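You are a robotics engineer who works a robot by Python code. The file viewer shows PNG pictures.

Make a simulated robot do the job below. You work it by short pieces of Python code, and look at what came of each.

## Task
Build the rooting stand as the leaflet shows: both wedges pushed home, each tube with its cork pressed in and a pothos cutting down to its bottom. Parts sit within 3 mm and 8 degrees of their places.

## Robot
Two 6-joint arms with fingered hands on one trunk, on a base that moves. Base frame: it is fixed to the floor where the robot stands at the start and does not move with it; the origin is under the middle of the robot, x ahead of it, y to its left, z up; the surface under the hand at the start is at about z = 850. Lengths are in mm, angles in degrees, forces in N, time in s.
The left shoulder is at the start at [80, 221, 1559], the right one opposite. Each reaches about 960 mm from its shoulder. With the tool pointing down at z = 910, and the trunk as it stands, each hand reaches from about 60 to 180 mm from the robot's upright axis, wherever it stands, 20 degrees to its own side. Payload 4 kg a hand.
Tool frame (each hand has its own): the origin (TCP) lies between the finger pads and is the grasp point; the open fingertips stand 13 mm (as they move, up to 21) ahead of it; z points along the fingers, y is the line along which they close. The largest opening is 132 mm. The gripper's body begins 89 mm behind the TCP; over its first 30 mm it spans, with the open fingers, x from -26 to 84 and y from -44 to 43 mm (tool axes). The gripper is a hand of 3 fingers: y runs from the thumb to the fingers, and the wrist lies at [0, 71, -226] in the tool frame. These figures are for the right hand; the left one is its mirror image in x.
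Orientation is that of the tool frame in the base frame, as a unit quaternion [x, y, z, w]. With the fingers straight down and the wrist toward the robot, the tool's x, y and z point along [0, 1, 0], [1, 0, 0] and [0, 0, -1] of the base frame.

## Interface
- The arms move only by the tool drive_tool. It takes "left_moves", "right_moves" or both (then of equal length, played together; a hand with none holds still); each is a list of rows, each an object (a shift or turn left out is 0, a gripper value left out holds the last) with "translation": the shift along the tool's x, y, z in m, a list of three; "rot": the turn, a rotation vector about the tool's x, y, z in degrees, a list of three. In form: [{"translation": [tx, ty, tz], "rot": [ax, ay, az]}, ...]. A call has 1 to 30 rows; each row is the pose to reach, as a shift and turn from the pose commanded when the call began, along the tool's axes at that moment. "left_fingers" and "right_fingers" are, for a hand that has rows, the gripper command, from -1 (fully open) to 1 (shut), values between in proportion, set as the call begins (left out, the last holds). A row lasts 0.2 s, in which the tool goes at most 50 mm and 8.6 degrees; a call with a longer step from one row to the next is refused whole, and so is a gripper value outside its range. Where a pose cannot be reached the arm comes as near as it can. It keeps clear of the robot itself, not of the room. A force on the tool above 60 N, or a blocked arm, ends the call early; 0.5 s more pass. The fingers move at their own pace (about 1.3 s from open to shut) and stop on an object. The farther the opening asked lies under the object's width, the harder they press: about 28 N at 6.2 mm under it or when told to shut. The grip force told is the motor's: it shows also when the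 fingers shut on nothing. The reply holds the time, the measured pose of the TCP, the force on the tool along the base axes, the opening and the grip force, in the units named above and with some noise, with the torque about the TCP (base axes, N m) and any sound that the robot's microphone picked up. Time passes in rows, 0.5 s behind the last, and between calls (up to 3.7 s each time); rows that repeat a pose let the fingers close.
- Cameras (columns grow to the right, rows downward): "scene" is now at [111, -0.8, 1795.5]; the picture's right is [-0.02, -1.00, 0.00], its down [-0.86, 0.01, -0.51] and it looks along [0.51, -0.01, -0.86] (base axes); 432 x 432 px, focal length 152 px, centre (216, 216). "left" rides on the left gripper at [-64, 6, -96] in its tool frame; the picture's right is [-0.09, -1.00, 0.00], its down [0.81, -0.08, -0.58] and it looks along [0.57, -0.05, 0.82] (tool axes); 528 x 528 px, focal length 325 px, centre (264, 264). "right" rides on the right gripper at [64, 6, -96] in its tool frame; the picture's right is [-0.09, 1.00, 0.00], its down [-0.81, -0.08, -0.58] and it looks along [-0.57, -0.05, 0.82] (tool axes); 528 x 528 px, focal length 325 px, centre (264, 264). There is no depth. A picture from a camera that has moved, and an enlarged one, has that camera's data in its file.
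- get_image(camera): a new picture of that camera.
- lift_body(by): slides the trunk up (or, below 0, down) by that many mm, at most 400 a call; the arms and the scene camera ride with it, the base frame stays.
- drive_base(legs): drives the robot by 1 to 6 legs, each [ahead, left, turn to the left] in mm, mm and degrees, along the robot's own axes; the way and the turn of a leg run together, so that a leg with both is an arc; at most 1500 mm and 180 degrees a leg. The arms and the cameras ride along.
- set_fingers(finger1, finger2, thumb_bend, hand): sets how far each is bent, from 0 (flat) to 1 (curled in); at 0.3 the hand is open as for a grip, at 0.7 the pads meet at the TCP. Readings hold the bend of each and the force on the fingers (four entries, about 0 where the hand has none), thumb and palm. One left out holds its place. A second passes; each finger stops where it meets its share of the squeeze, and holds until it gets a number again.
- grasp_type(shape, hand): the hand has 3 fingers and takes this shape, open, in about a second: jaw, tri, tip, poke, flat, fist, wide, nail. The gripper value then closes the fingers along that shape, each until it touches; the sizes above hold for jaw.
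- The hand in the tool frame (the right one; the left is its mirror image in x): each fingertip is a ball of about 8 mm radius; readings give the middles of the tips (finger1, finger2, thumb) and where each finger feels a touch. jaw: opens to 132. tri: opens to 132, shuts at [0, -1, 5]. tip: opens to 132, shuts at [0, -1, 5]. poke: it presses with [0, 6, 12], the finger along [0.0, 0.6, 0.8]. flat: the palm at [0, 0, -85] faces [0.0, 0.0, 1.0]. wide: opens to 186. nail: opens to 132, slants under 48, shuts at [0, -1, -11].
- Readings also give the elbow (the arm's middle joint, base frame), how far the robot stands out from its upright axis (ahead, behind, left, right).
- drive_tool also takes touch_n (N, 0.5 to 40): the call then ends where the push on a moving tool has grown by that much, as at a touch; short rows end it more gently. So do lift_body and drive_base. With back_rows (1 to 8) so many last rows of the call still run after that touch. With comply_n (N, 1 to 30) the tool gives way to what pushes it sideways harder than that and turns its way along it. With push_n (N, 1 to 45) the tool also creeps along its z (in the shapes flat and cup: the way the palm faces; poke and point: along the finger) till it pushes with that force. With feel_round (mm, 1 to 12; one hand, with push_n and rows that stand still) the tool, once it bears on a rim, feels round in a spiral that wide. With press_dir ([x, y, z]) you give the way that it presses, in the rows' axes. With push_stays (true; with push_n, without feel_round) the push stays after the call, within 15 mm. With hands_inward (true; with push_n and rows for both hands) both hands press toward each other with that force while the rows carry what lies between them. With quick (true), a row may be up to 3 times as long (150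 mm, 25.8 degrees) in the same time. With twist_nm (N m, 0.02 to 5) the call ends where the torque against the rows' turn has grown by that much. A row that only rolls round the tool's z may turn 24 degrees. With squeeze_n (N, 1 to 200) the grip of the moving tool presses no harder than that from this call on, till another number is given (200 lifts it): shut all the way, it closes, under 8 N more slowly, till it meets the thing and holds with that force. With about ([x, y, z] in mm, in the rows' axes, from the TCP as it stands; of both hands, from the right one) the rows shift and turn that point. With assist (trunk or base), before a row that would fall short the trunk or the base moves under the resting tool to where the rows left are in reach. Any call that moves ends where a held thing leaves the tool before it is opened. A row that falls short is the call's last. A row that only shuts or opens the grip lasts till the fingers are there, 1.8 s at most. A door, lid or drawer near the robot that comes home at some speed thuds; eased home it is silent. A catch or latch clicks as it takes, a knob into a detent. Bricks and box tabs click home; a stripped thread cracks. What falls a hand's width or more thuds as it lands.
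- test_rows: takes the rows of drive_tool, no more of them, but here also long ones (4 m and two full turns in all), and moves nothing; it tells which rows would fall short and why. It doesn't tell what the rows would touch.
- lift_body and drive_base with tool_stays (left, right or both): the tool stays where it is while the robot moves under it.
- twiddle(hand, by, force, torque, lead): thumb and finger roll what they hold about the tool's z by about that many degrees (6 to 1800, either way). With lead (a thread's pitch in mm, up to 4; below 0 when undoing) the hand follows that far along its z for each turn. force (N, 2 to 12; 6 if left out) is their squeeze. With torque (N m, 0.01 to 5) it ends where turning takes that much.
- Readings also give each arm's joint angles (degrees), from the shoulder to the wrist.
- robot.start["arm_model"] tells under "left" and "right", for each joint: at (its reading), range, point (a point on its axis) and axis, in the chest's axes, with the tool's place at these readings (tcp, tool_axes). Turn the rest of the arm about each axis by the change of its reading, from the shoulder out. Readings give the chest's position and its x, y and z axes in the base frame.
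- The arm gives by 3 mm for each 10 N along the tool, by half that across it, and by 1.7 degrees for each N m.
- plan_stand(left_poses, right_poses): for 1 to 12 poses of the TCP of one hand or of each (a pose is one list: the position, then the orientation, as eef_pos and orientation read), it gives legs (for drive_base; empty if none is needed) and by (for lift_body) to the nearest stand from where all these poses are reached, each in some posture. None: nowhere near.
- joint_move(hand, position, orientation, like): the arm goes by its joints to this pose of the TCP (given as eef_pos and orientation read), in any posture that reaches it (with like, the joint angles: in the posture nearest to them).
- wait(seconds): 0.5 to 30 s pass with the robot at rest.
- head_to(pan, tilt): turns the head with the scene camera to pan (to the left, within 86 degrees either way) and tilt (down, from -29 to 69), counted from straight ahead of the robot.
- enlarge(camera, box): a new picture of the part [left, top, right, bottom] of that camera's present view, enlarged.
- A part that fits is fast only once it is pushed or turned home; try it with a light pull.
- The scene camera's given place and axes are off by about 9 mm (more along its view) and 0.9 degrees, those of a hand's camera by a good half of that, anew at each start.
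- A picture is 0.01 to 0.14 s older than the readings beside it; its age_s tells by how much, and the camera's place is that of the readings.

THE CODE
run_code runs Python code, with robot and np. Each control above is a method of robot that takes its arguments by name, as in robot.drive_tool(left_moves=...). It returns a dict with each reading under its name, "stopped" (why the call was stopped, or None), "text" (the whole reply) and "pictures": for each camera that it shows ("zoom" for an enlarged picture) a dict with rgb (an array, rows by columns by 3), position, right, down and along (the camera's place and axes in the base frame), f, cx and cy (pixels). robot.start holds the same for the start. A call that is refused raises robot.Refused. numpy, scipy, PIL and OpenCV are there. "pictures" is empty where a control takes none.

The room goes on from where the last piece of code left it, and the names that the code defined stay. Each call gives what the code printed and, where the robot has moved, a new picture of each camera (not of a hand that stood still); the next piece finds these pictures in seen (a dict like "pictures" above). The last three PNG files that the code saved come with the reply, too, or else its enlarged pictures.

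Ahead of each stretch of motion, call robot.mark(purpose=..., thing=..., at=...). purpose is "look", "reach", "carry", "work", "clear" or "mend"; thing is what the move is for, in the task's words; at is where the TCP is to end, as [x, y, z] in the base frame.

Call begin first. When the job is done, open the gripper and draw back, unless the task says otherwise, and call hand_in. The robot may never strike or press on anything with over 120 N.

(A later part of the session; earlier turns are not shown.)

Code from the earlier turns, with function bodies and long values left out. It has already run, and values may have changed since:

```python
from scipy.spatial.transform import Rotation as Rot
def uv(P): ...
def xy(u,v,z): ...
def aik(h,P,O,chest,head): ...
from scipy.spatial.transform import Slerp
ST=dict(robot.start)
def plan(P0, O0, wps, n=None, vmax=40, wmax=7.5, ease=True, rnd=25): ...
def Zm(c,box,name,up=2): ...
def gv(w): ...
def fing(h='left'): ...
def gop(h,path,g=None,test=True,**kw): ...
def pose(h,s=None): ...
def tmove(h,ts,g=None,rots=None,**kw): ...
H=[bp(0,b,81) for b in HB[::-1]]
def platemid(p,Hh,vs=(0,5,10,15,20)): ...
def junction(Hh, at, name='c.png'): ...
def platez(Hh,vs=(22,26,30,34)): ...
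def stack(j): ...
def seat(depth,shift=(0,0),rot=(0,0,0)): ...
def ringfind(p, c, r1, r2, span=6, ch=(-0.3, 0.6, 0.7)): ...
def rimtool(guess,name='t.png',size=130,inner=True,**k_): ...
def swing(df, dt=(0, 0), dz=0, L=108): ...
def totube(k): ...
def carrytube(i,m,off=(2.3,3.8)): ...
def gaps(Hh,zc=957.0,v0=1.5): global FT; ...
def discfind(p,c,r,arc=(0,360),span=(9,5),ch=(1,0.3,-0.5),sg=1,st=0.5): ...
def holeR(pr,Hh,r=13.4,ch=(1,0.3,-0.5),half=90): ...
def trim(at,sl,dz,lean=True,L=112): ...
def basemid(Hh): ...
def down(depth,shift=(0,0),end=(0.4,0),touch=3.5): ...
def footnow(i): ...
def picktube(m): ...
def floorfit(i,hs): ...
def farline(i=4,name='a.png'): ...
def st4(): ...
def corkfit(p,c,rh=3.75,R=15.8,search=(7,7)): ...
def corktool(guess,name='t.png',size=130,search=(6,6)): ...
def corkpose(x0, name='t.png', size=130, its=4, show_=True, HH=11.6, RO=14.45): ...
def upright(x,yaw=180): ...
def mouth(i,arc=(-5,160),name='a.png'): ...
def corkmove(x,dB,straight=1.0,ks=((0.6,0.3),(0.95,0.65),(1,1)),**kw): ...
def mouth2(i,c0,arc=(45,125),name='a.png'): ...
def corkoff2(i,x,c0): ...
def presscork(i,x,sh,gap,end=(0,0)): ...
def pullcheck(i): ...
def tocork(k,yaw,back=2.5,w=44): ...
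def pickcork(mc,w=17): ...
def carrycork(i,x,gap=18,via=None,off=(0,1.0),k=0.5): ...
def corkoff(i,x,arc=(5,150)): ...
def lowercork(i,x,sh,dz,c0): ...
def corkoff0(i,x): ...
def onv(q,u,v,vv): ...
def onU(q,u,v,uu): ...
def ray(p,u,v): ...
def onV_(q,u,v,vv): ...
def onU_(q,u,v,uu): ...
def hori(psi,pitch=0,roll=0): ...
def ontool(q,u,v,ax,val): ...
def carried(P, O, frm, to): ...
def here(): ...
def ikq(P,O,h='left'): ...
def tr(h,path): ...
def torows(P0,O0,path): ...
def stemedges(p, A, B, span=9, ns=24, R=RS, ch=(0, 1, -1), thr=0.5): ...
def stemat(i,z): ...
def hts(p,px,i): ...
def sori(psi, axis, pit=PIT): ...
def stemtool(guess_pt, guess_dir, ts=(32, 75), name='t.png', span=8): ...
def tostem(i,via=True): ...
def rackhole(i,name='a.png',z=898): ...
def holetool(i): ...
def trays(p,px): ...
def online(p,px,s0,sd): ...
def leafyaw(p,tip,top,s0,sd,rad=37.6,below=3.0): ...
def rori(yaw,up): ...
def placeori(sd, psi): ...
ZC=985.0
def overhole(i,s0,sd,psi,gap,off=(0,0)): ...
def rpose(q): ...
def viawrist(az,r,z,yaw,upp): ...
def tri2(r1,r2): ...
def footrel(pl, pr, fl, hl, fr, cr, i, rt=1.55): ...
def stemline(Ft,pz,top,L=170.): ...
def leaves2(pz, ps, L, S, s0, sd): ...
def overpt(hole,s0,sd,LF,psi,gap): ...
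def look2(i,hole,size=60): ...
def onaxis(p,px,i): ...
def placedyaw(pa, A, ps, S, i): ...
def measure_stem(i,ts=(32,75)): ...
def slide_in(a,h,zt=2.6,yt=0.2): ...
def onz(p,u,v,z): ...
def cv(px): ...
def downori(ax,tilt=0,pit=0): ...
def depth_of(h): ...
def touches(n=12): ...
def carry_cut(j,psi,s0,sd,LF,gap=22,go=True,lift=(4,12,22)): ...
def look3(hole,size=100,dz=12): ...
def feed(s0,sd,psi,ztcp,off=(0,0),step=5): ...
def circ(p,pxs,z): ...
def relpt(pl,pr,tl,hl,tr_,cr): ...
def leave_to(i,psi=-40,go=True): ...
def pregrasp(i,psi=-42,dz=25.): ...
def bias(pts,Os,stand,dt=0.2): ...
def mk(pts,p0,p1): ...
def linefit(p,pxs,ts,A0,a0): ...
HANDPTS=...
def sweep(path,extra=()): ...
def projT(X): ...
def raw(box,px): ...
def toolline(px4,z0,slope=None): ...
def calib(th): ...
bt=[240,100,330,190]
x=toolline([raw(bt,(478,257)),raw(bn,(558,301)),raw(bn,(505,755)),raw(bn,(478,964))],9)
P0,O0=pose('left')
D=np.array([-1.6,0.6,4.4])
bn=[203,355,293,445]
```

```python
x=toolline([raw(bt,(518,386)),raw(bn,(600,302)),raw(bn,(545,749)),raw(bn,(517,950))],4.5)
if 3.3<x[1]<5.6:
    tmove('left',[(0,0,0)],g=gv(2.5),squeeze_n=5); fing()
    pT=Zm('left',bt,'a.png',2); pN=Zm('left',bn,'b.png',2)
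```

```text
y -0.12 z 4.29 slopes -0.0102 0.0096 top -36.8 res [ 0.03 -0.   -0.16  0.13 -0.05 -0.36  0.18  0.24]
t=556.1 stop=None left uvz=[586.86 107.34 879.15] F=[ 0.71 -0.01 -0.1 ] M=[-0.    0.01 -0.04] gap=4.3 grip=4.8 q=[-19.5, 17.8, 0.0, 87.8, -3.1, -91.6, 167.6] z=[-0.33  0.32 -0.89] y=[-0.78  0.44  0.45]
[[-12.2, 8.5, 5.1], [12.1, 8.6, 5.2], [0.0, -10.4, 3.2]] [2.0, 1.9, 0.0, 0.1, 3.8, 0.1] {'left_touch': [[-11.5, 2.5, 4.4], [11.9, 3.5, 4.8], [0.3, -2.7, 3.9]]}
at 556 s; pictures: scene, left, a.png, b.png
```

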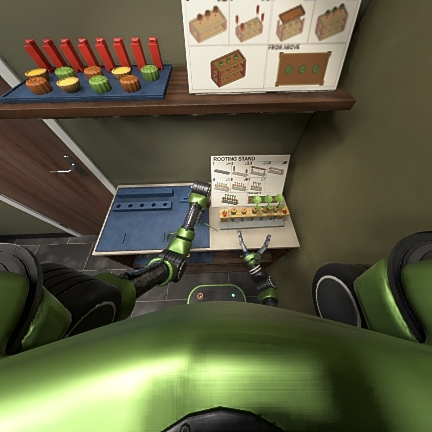

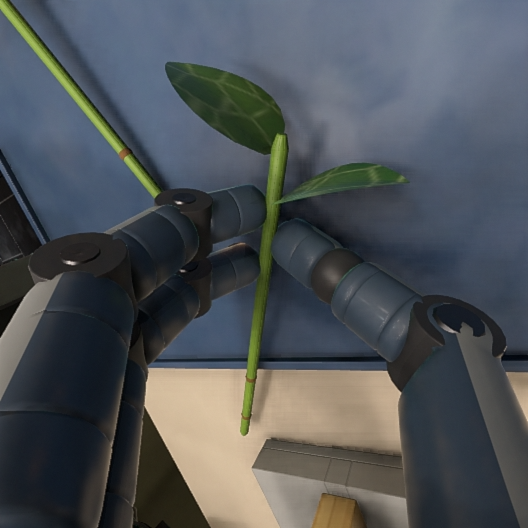

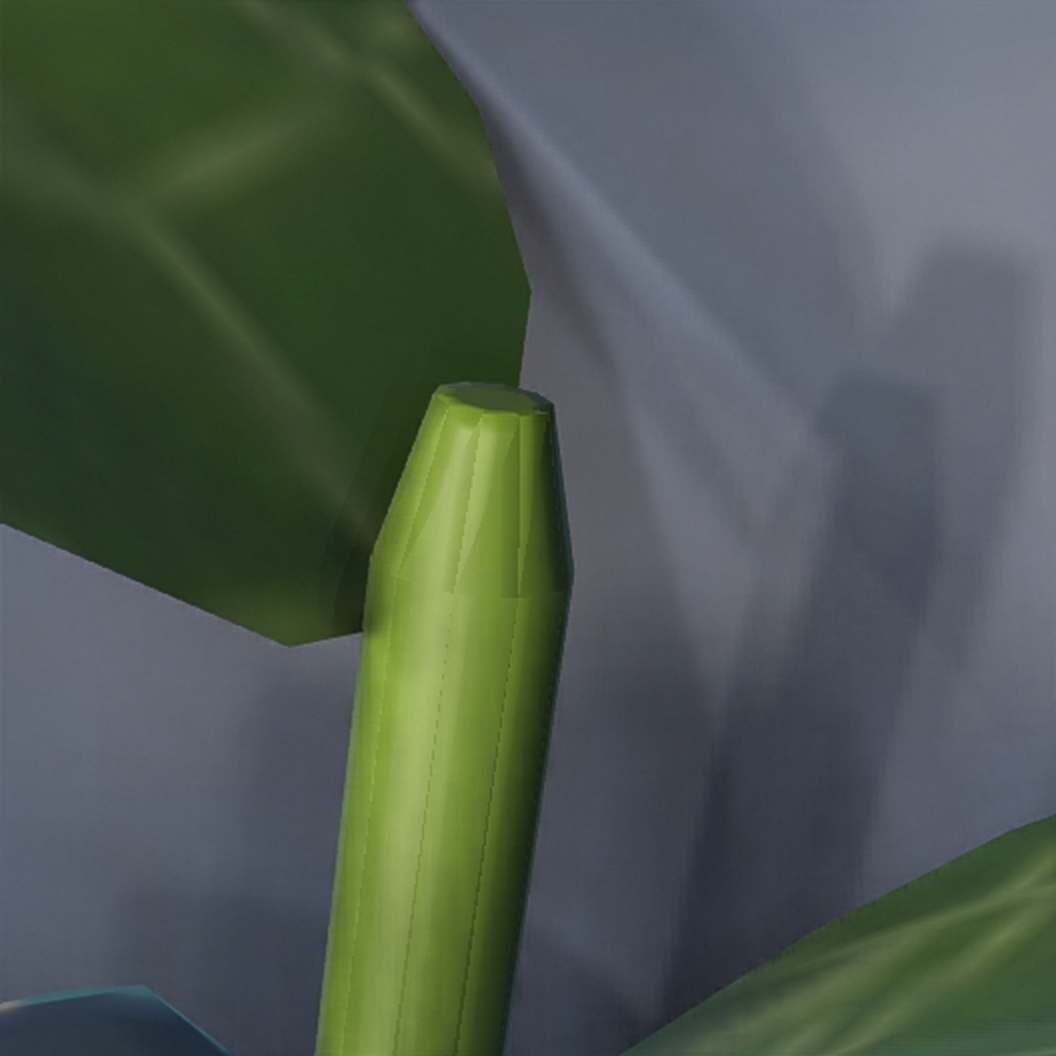

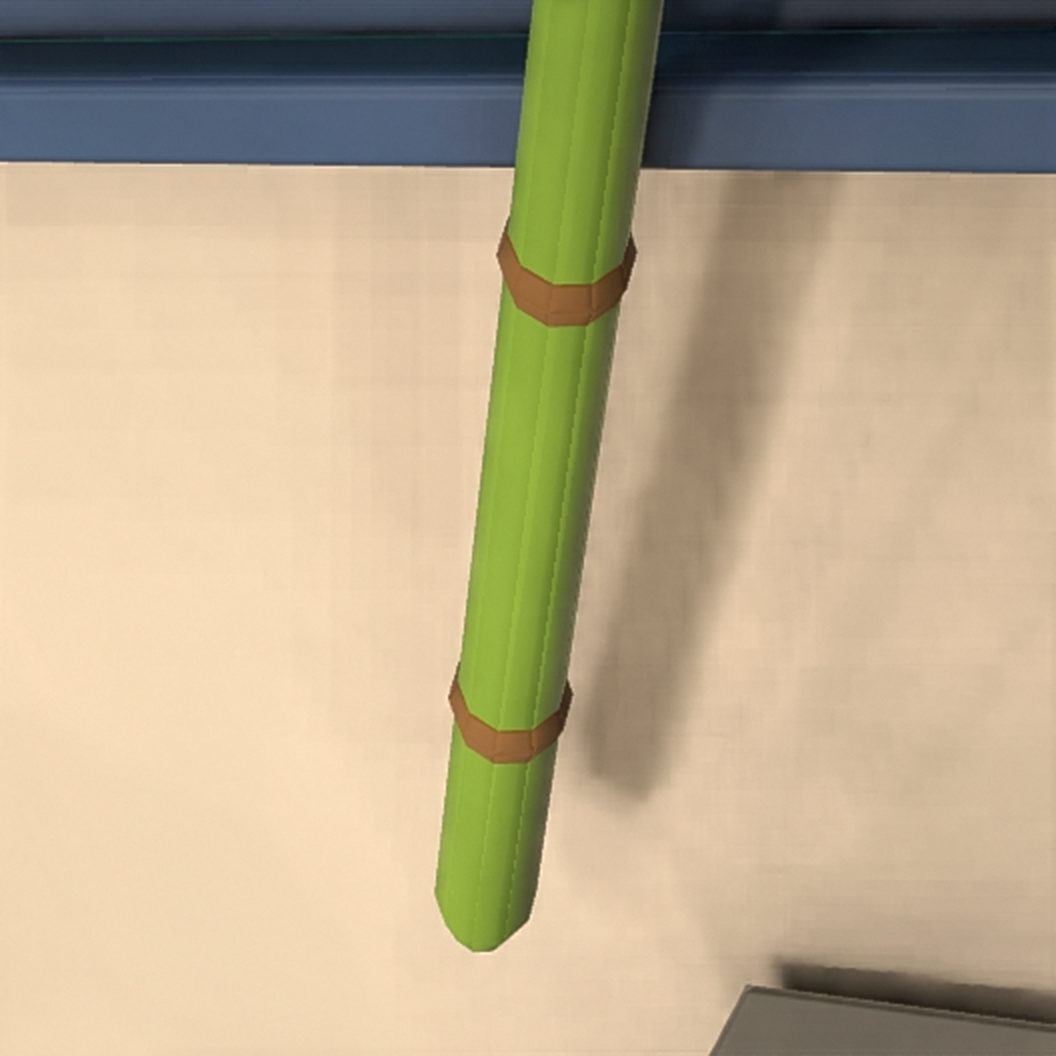

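```python
print(list(ST.keys()))
print(pose('left'))
```

```text
['stopped', 'text', 'time', 'left_eef_pos', 'left_orientation', 'left_wrist_force', 'left_moment', 'left_finger_gap', 'left_gripper_force', 'left_shape', 'left_bend', 'left_finger forces', 'left_fingertips', 'left_joint angles', 'left_elbow', 'right_eef_pos', 'right_orientation', 'right_wrist_force', 'right_moment', 'right_finger_gap', 'right_gripper_force', 'right_shape', 'right_bend', 'right_finger forces', 'right_fingertips', 'right_joint angles', 'right_elbow', 'trunk travel left (down, up)', 'robot x, y, heading', 'stands out', 'chest position', 'chest axes', 'head pan, tilt', 'pictures', 'arm_model', "left joints allow a turn about the tool's z of", "right joints allow a turn about the tool's z of", 'left_mean force', 'left_touch', 'right_mean force', 'stopped in row 10 (left hand)', 'stopped in row 15 (left hand)', 'heard', 'stopped in row 9 (left hand)', 'stopped in row 5 (left hand)', 'stopped in row 8 (left hand)', 'stopped in row 4 (left hand)', 'stopped in row 6 (left hand)', 'stopped in row 2 (left hand)', 'stopped in row 3 (left hand)', 'stopped in row 18 (left hand)']
(array([595.85,  29.82, 879.15]), array([[-0.64, -0.71, -0.29],
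       [-0.76,  0.54,  0.36],
       [-0.1 ,  0.45, -0.89]]))
at 556 s; pictures: none, as the robot has not moved
```

```python
from PIL import Image
pl=robot.get_image(camera='left')['pictures']['left']
ps=robot.get_image(camera='scene')['pictures']['scene']
Image.fromarray(pl['rgb']).resize((1056,1056),Image.LANCZOS).save('l.png')
p=Zm('scene',[150,130,290,270],'s.png',2)
print(fing())
```

```text
[[-12.2, 8.5, 5.1], [12.1, 8.6, 5.2], [0.0, -10.4, 3.2]] [2.0, 1.9, 0.0, 0.1, 3.8, 0.1] {'left_touch': [[-11.5, 2.5, 4.4], [11.9, 3.5, 4.8], [0.3, -2.7, 3.9]]}
None
at 556 s; pictures: l.png, s.png
```

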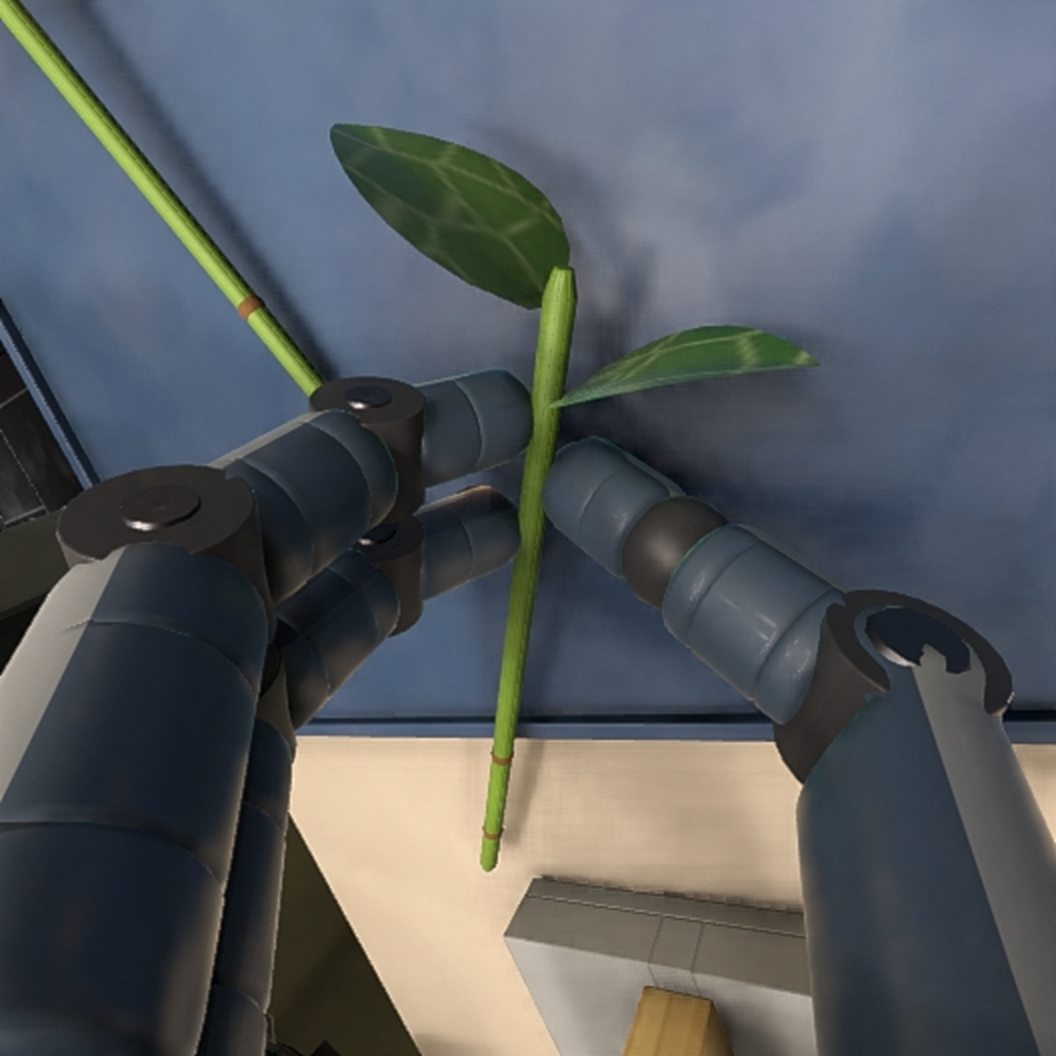

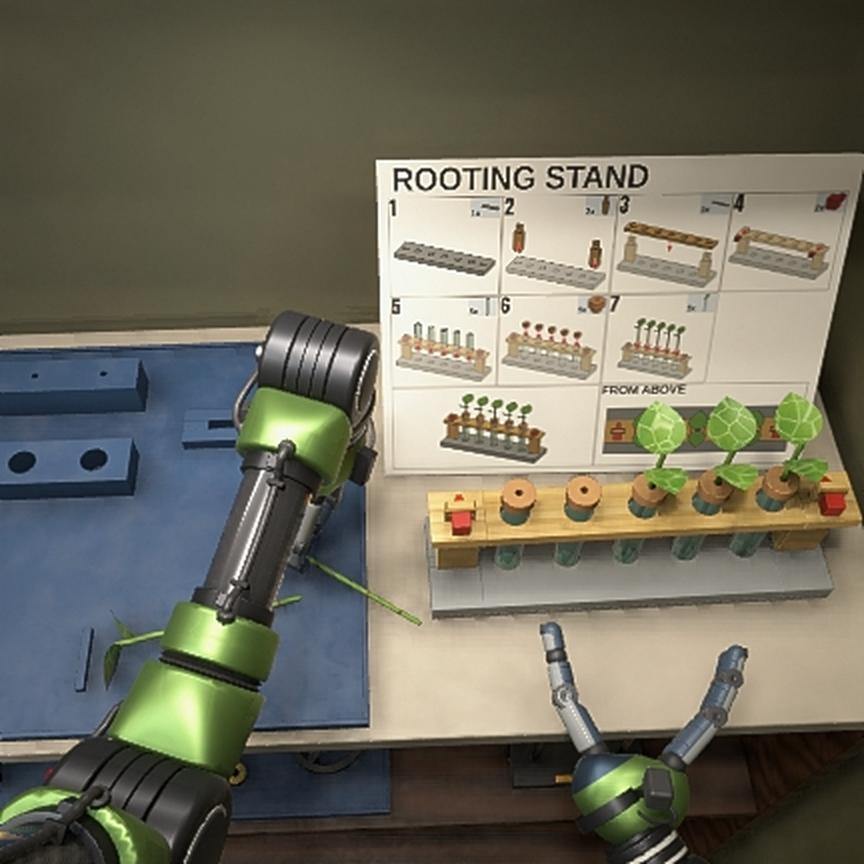

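```python
s0=np.array([0,0.5,4.2]); sd=np.array([1,-0.004,0.01]); sd/=np.linalg.norm(sd); LF=134.4
pB=Zm('left',[120,40,440,360],'a.png',2)
print(pB['rgb'].shape if 'rgb' in pB else pB.keys())
print(HANDPTS)
```

```text
(528, 528, 3)
[[   0.  -60.  -45.]
 [   0.  -25.    4.]
 [  12.   25.    5.]
 [ -12.   25.    5.]
 [  25.   55.  -45.]
 [ -25.   55.  -45.]
 [  41.    0. -100.]
 [  41.    0. -130.]
 [ -85.    6.  -96.]
 [  48.   45. -185.]
 [   0.   71. -270.]
 [   0.  120. -226.]
 [  45.   71. -226.]
 [ -45.   71. -226.]
 [   0.  -44. -100.]]
at 556 s; pictures: a.png
```

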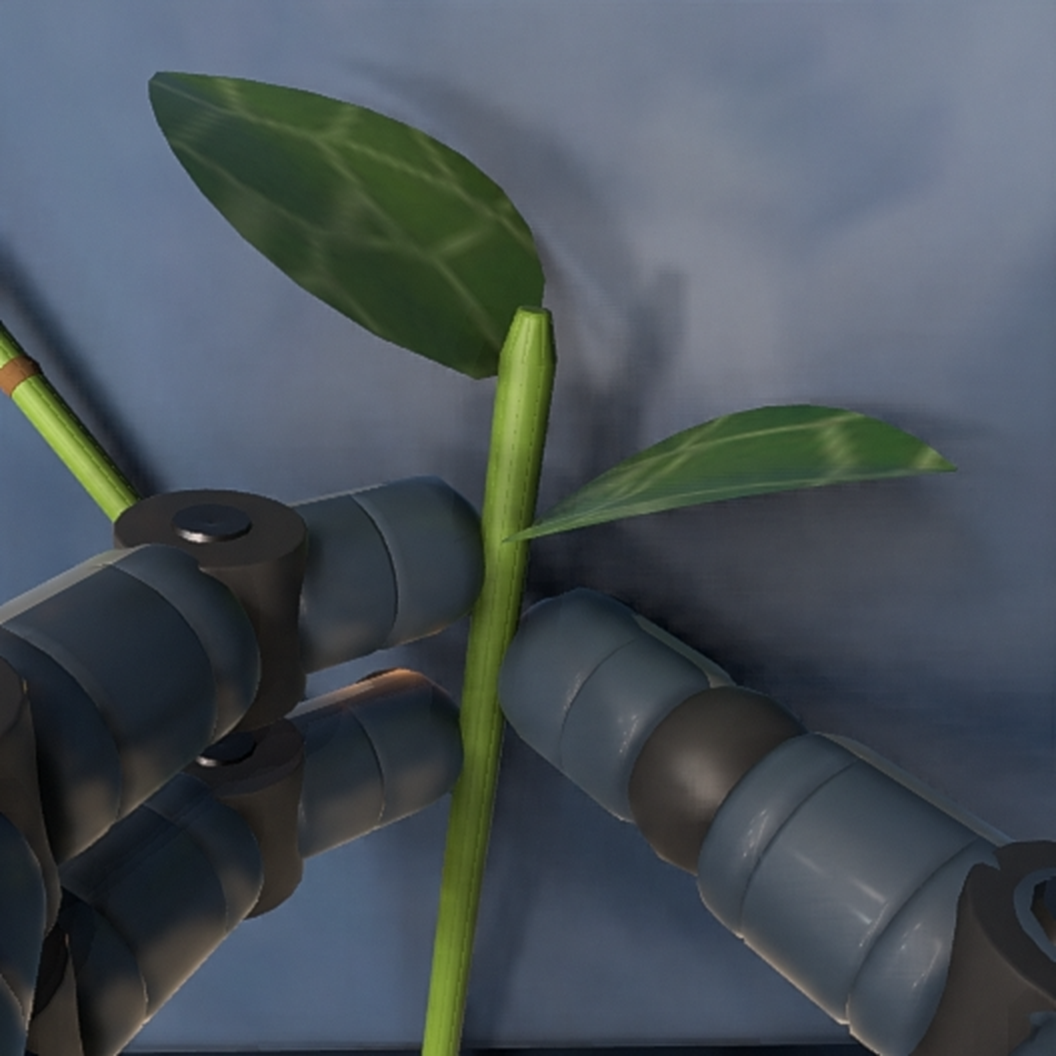

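```python
leafyaw(pB,(956,466),(533,312),s0,sd)
# big leaf
tt,_=online(pB,(533,312),s0,sd); o,d=trays(pB,(152,76)); s=np.arange(40,200,0.1); X=o+s[:,None]*d-s0; h=X@sd; rv=X-h[:,None]*sd; r=np.linalg.norm(rv,axis=1)
for k in np.where(np.diff(np.sign(r-44.3)))[0]: print('big by radius',np.degrees(np.arctan2(rv[k,1],rv[k,2])).round(1),(h[k]-tt).round(1))
k=np.abs(h-(tt-12)).argmin(); print('big by height',np.degrees(np.arctan2(rv[k,1],rv[k,2])).round(1),r[k].round(1))
P0,O0=pose('left')
for psi in (-60,-64,-66,-70):
    P1,O1=overpt(xy(H[3][0],H[3][1],ZC),s0,sd,LF,psi,13)
    print(psi,uv(P1).round(1),aik('left',P1,O1,ST['chest position'],here()[2] if False else ST['robot x, y, heading'][2])[0], np.degrees(Rot.from_matrix(O0.T@O1).as_rotvec()).round(1))
```

```text
top -36.3 by radius [(np.float64(53.0), np.float64(2.1)), (np.float64(73.8), np.float64(6.3))] by height 57.4 37.2
big by radius 149.8 -18.2
big by radius 58.7 -12.3
big by height 55.5 47.0
-60 [ 567.9 -143.3 1132.4] [array([-20.95,   5.33,   0.  , 108.26,  84.34, -78.68,  24.41]), array([ -20.95,    5.33,    0.  ,  108.26,  -95.66,   78.68, -155.59])] [111.  -74.5  75.6]
-64 [ 568.2 -143.1 1132.4] [array([-19.66,   7.37,   0.  , 105.71,  86.58, -83.48,  23.52]), array([ -19.66,    7.37,    0.  ,  105.71,  -93.42,   83.48, -156.48])] [113.7 -72.9  79.2]
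-66 [ 568.3 -143.  1132.4] [array([-19.1 ,   8.44,   0.  , 104.35,  87.61, -85.82,  23.1 ]), array([ -19.1 ,    8.44,    0.  ,  104.35,  -92.39,   85.82, -156.9 ])] [115. -72.  81.]
-70 [ 568.6 -142.9 1132.4] [array([-18.14,  10.65,   0.  , 101.47,  89.53, -90.39,  22.31]), array([ -18.14,   10.65,    0.  ,  101.47,  -90.47,   90.39, -157.69])] [117.6 -70.1  84.6]
at 556 s; pictures: none, as the robot has not moved
```

```python
psi=-59.5
P0,O0=pose('left')
lift=[(P0+xy(0.1*d,0.15*d,d),O0) for d in (2.5,8,16,24,32,38)]
P1,O1=overpt(xy(H[3][0],H[3][1],ZC),s0,sd,LF,psi,13)
Pa=lift[-1][0]
sl=Slerp([0,1],Rot.from_matrix(np.array([O0,O1])))
Pm=xy(575,75,1125); Om=sl(0.80).as_matrix()
path=plan(Pa,O0,[(Pm,Om),(xy(570,0,1142),sl(0.95).as_matrix()),(xy(568,-110,1142),O1),(P1,O1)],vmax=16,wmax=4.4,rnd=40)
print(len(path))
foot=s0+sd*LF
hd=ST['robot x, y, heading'][2]
for P,O in (lift+path)[::2]:
    q=aik('left',P,O,ST['chest position'],hd)[0]
    print(uv(P).round(),uv(P+O@foot).round(),q[0].round())
sweep(lift+path,[foot])
```

```text
44
[587. 108. 882.] [513.  -3. 863.] [-19.  18.   0.  87.  -3. -91. 167.]
[588. 110. 895.] [515.  -1. 876.] [-19.  19.   0.  89.  -3. -93. 167.]
[590. 112. 911.] [516.   1. 892.] [-19.  19.   0.  91.  -3. -96. 166.]
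[590. 113. 920.] [515.   3. 900.] [-19.  19.   0.  93.  -3. -96. 165.]
[589. 110. 933.] [505.   8. 909.] [-19.  16.   0. 100.  -2. -95. 161.]
[588. 107. 948.] [496.  15. 917.] [-20.  13.   0. 107.   0. -92. 155.]
[587. 105. 963.] [488.  22. 925.] [-20.   9.   0. 113.   2. -90. 149.]
[586. 102. 978.] [483.  29. 931.] [-20.   6.   0. 119.   6. -86. 143.]
[585.  99. 993.] [479.  37. 938.] [-19.   3.   0. 123.  10. -83. 137.]
[ 584.   96. 1008.] [478.  44. 943.] [-18.  -0.   0. 128.  15. -80. 129.]
[ 583.   94. 1022.] [479.  51. 949.] [-16.  -3.   0. 131.  22. -76. 121.]
[ 582.   91. 1037.] [481.  58. 954.] [-13.  -6.   0. 133.  29. -74. 111.]
[ 580.   88. 1052.] [486.  64. 960.] [-10.  -8.   0. 135.  38. -73. 101.]
[ 579.   86. 1067.] [492.  69. 966.] [ -7.  -9.   0. 135.  48. -73.  90.]
[ 578.   83. 1082.] [500.  73. 973.] [ -3. -10.   0. 135.  57. -75.  79.]
[ 577.   80. 1097.] [510.  75. 980.] [  1.  -9.   0. 134.  66. -78.  70.]
[ 576.   76. 1111.] [520.  75. 989.] [  4.  -8.   0. 132.  74. -83.  61.]
[ 575.   64. 1123.] [531.  65. 995.] [  4.  -7.   0. 129.  80. -86.  53.]
[ 573.   44. 1132.] [ 543.   45. 1001.] [  3.  -5.   0. 126.  85. -88.  45.]
[ 571.   15. 1138.] [ 555.   16. 1004.] [  0.  -3.   0. 122.  88. -90.  38.]
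[ 570.  -15. 1141.] [ 562.  -16. 1007.] [ -4.  -1.   0. 119.  89. -90.  33.]
[ 569.  -46. 1142.] [ 565.  -48. 1008.] [ -8.   0.   0. 117.  88. -87.  31.]
[ 569.  -78. 1142.] [ 568.  -80. 1007.] [-12.   2.   0. 114.  87. -85.  28.]
[ 568. -109. 1139.] [ 571. -113. 1005.] [-16.   4.   0. 111.  86. -82.  26.]
[ 568. -138. 1134.] [ 570. -141. 1000.] [-20.   5.   0. 109.  84. -79.  25.]
lowest [513.  -3. 863.] leaflet gap 150.0 lowest over stand [ 570. -147.  998.] highest 1245.0 rightmost [ 548. -159. 1132.]
at 556 s; pictures: none, as the robot has not moved
```

```python
robot.mark(purpose='mend',thing='fallen pothos cutting, lift it and carry it to the fourth tube',at=P1.round().tolist())
r=gop('left',lift); fing()
pB2=Zm('left',[120,40,440,360],'a.png',2)
```

```text
t=557.8 stop=None left uvz=[592.26 110.99 916.85] F=[-0.6   0.73  0.3 ] M=[0.01 0.   0.  ] gap=3.6 grip=4.8 q=[-18.7, 19.6, 0.0, 91.5, -2.7, -97.4, 166.6] z=[-0.34  0.32 -0.88] y=[-0.77  0.44  0.46]
[[-12.2, 8.5, 5.1], [12.1, 8.6, 5.2], [0.0, -10.4, 3.2]] [2.1, 1.9, 0.0, 0.0, 4.0, 0.0] {'left_touch': [[-12.4, 3.4, 3.1], [11.5, 2.8, 3.7], [-0.4, -3.2, 3.3]]}
at 558 s; pictures: scene, left, a.png
```

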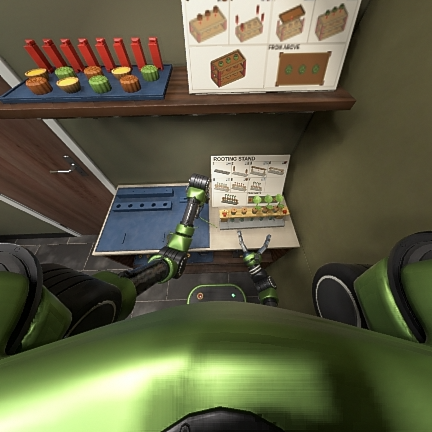

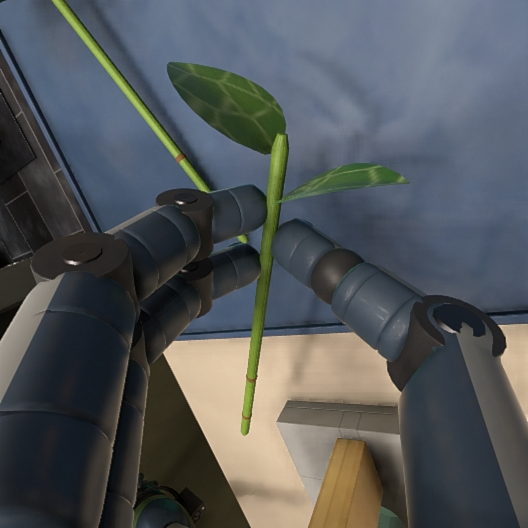

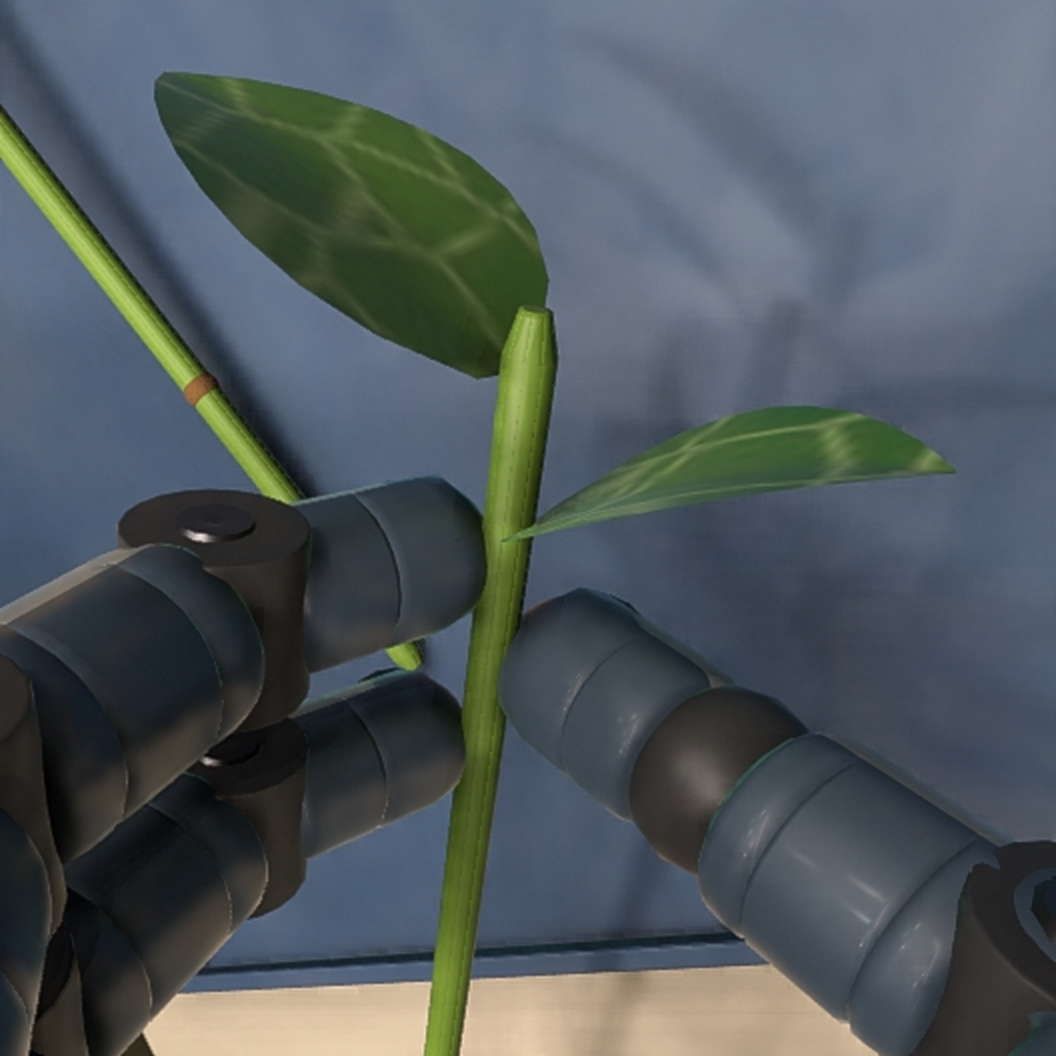

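```python
P0,O0=pose('left')
sl=Slerp([0,1],Rot.from_matrix(np.array([O0,O1])))
pa=plan(P0,O0,[(xy(576,72,1120),sl(0.80).as_matrix())],n=30)
sweep(pa,[foot])
r=gop('left',pa); fing()
pB3=Zm('left',[120,40,440,360],'a.png',2)
```

```text
lowest [516.   1. 900.] leaflet gap 166.0 lowest over stand None highest 1243.0 rightmost [516.   1. 900.]
t=564.3 stop=None left uvz=[ 575.08   74.41 1119.04] F=[-0.34 -0.45  0.1 ] M=[-0.    0.02  0.  ] gap=3.0 grip=4.9 q=[6.0, -7.6, 0.0, 129.8, 80.5, -86.8, 53.1] z=[ 0.74 -0.59 -0.31] y=[ 0.56  0.8  -0.19]
[[-12.0, 8.1, 4.6], [11.8, 8.2, 5.5], [0.0, -9.7, 3.6]] [2.0, 2.1, 0.0, 0.1, 4.2, 0.1] {'left_touch': [[-12.1, 2.2, 3.8], [11.5, 2.0, 4.1], [-0.4, -3.1, 4.0]]}
at 564 s; pictures: scene, left, a.png
```

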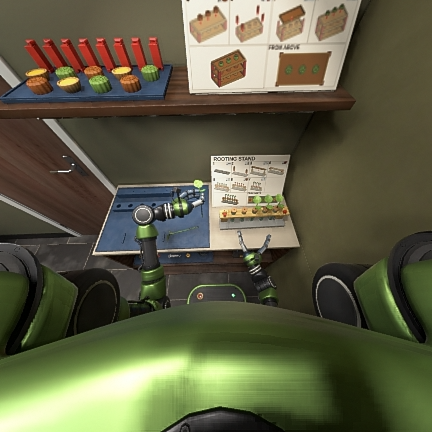

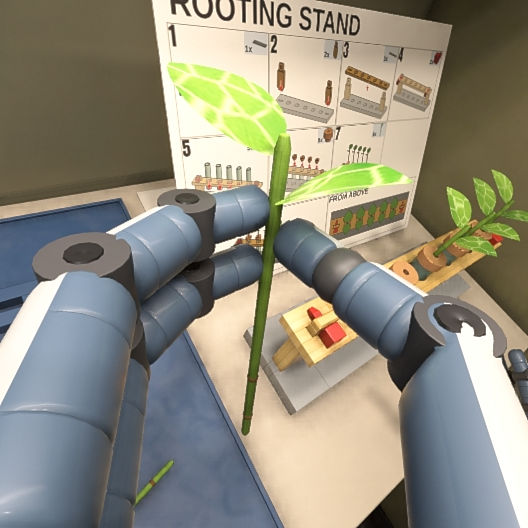

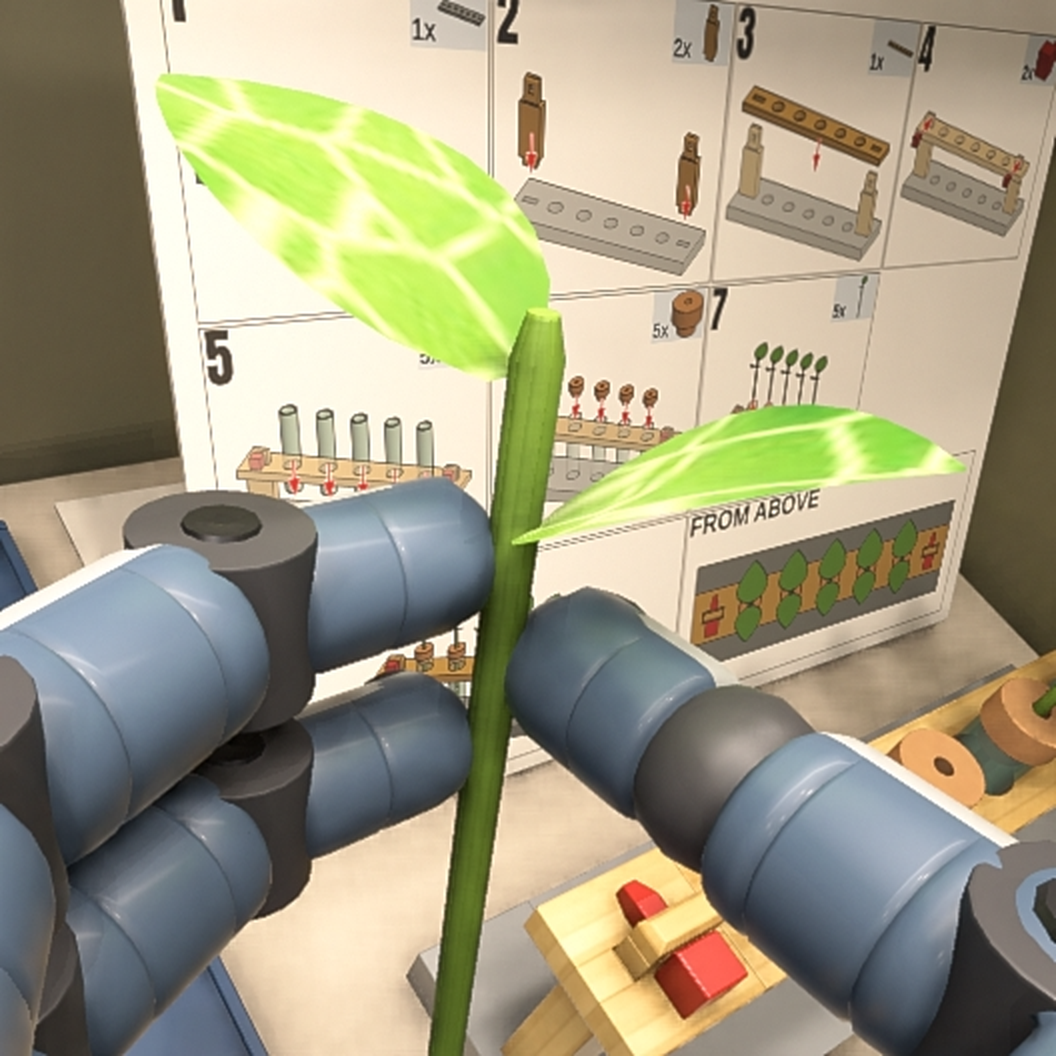

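```python
bx=[205,365,285,445]
pB4=Zm('left',bx,'b.png',2)
bx2=[245,120,325,200]
pB5=Zm('left',bx2,'c.png',2)
```

```text
at 564 s; pictures: b.png, c.png
```

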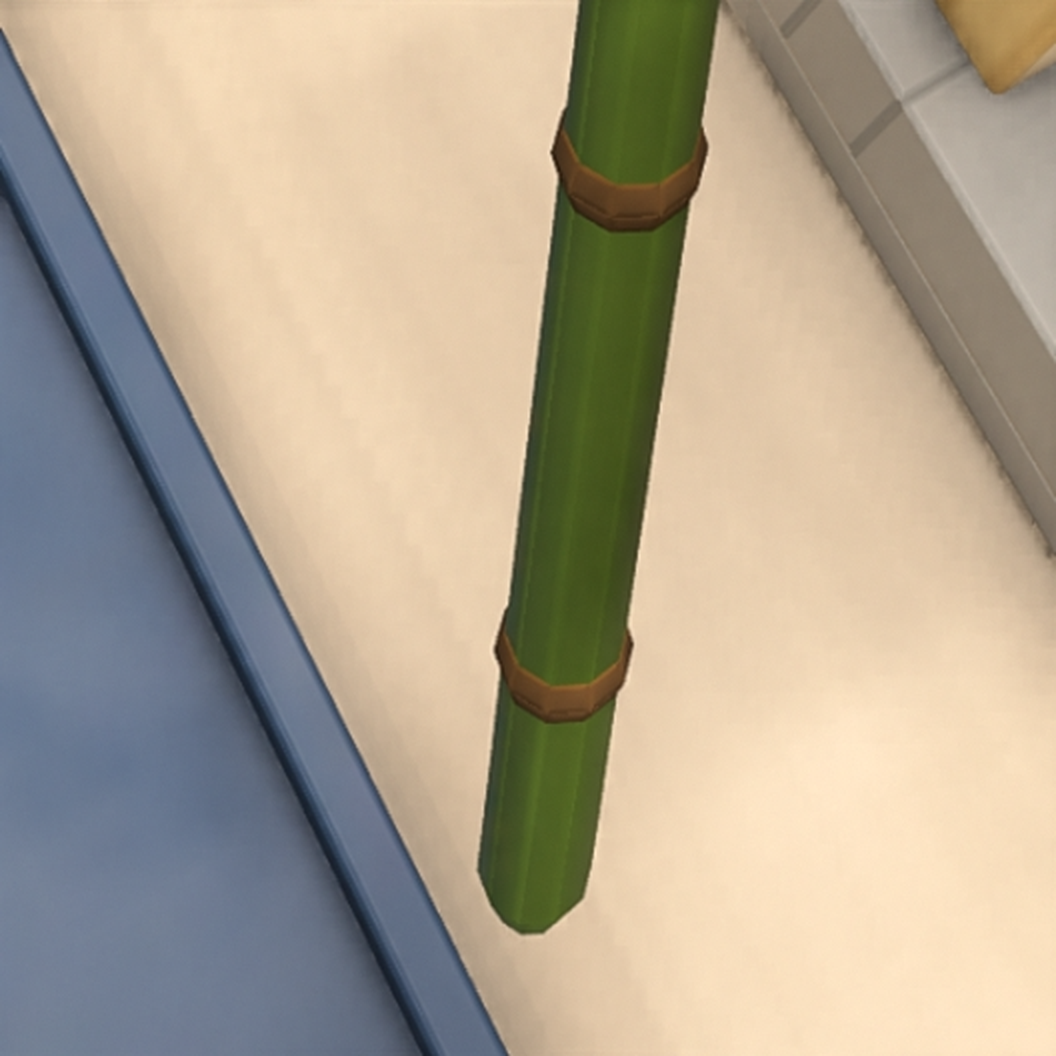

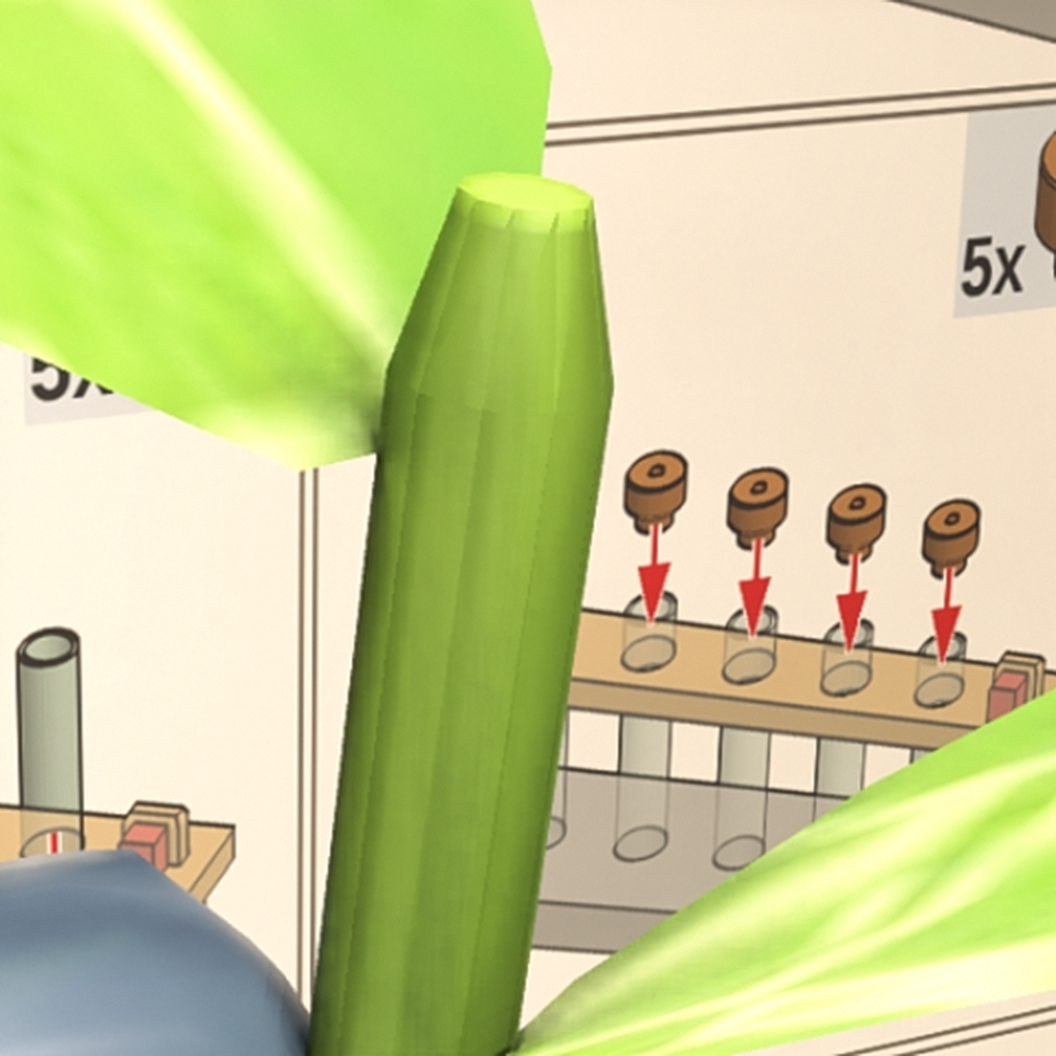

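```python
x=toolline([raw(bx2,(524,193)),raw(bx,(624,216)),raw(bx,(558,708)),raw(bx,(530,934))],4.2)
s0=np.array([0,x[0],x[1]]); sd=np.array([1,x[2],x[3]]); sd/=np.linalg.norm(sd); LF=171+x[4]
leafyaw(pB3,(964,466),(542,314),s0,sd)
P1,O1=overpt(xy(H[3][0],H[3][1],ZC),s0,sd,LF,psi,12)
P0,O0=pose('left'); sl=Slerp([0,1],Rot.from_matrix(np.array([O0,O1])))
pb=plan(P0,O0,[(xy(571,5,1141),sl(0.7).as_matrix()),(xy(uv(P1)[0],-105,1141),O1),(P1,O1)],vmax=15,wmax=4.2,rnd=35)
foot=s0+sd*LF
print(len(pb)); print([tuple(uv(P+O@foot).round()) for P,O in pb[::2]]); sweep(pb,[foot])
```

```text
y 0.06 z 3.40 slopes -0.0021 0.0179 top -36.7 res [-0.   -0.   -0.03  0.07  0.1  -0.16 -0.07  0.1 ]
top -36.5 by radius [(np.float64(49.8), np.float64(1.0)), (np.float64(76.2), np.float64(6.4))] by height 59.4 36.7
17
[(np.float64(533.0), np.float64(70.0), np.float64(993.0)), (np.float64(543.0), np.float64(46.0), np.float64(997.0)), (np.float64(554.0), np.float64(19.0), np.float64(1002.0)), (np.float64(561.0), np.float64(-10.0), np.float64(1006.0)), (np.float64(564.0), np.float64(-40.0), np.float64(1007.0)), (np.float64(567.0), np.float64(-70.0), np.float64(1007.0)), (np.float64(570.0), np.float64(-100.0), np.float64(1005.0)), (np.float64(570.0), np.float64(-130.0), np.float64(1001.0)), (np.float64(570.0), np.float64(-147.0), np.float64(997.0))]
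lowest [533.  70. 993.] leaflet gap 191.0 lowest over stand [ 570. -147.  997.] highest 1232.0 rightmost [ 549. -160. 1131.]
at 564 s; pictures: none, as the robot has not moved
```

```python
psi=-60.5
P1,O1=overpt(xy(H[3][0],H[3][1],ZC),s0,sd,LF,psi,10)
P0,O0=pose('left'); sl=Slerp([0,1],Rot.from_matrix(np.array([O0,O1])))
pb=plan(P0,O0,[(xy(571,5,1141),sl(0.7).as_matrix()),(xy(uv(P1)[0],-105,1141),O1),(P1,O1)],vmax=15,wmax=4.2,rnd=35)
robot.mark(purpose='carry',thing='pothos cutting to the fourth tube',at=P1.round().tolist())
r=gop('left',pb); fing()
hole=xy(H[3][0],H[3][1],ZC)
pl,pr=look2(3,hole,88)
```

```text
t=568.8 stop=None left uvz=[ 567.35 -142.47 1129.84] F=[0.46 0.36 0.  ] M=[ 0.03 -0.04  0.01] gap=3.0 grip=5.4 q=[-21.2, 5.2, 0.0, 108.5, 84.1, -79.0, 24.9] z=[ 0.49 -0.87 -0.02] y=[0.87 0.49 0.  ]
[[-12.0, 8.1, 4.6], [11.8, 8.2, 5.5], [0.0, -9.7, 3.6]] [2.1, 2.1, 0.0, 0.1, 4.1, 0.0] {'left_touch': [[-12.5, 1.8, 4.6], [12.7, 1.8, 3.8], [-0.6, -2.4, 3.9]]}
at 569 s; pictures: scene, left, a.png, b.png
```

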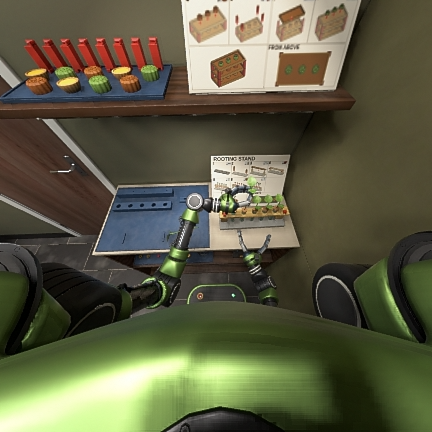

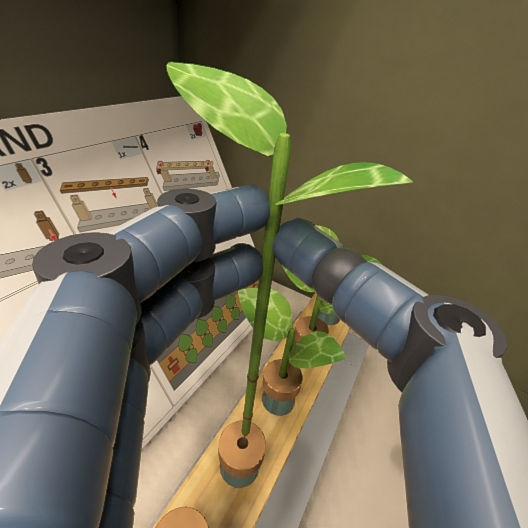

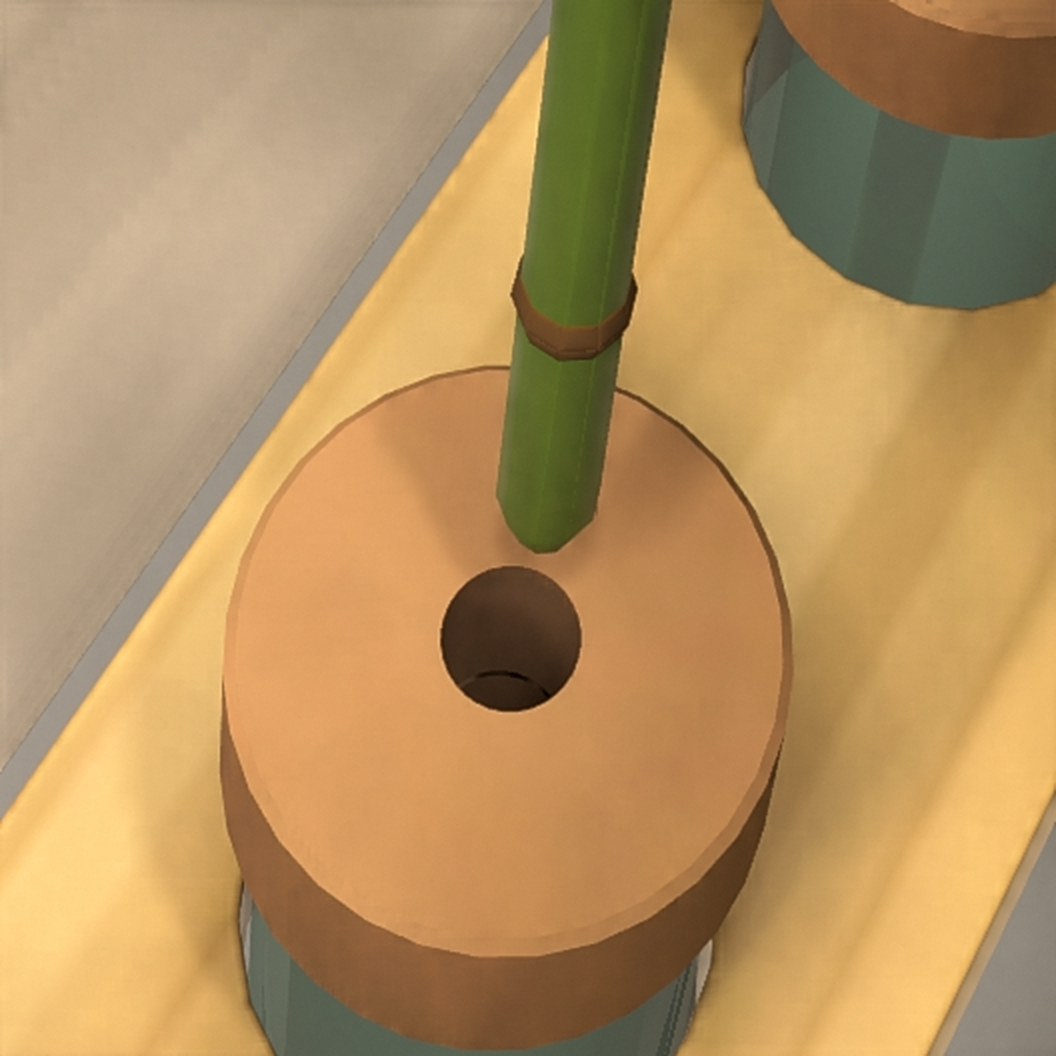

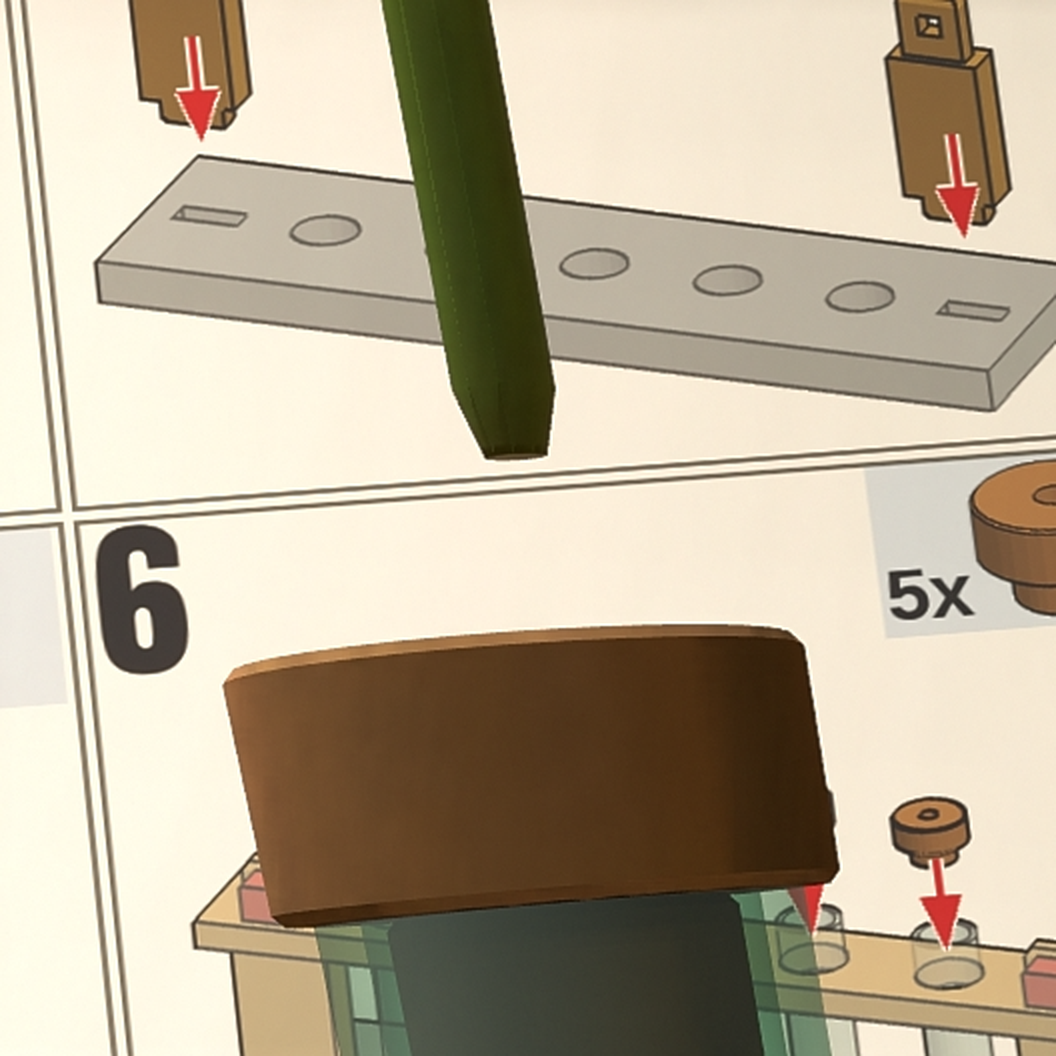

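```python
hB,F,Ft=footrel(pl,pr,(542,552),(511,639),(517,456),(513,651),3)
print(s0+sd*LF)
```

```text
hole [ 569.61 -144.01  985.  ] foot [ 569.56 -145.97  993.81] miss 0.04 right cam off 0.17
hole-foot [ 0.05  1.97 -8.81] foot in tool [135.93  -0.21   6.48]
[134.31  -0.22   5.8 ]
at 569 s; pictures: none, as the robot has not moved
```

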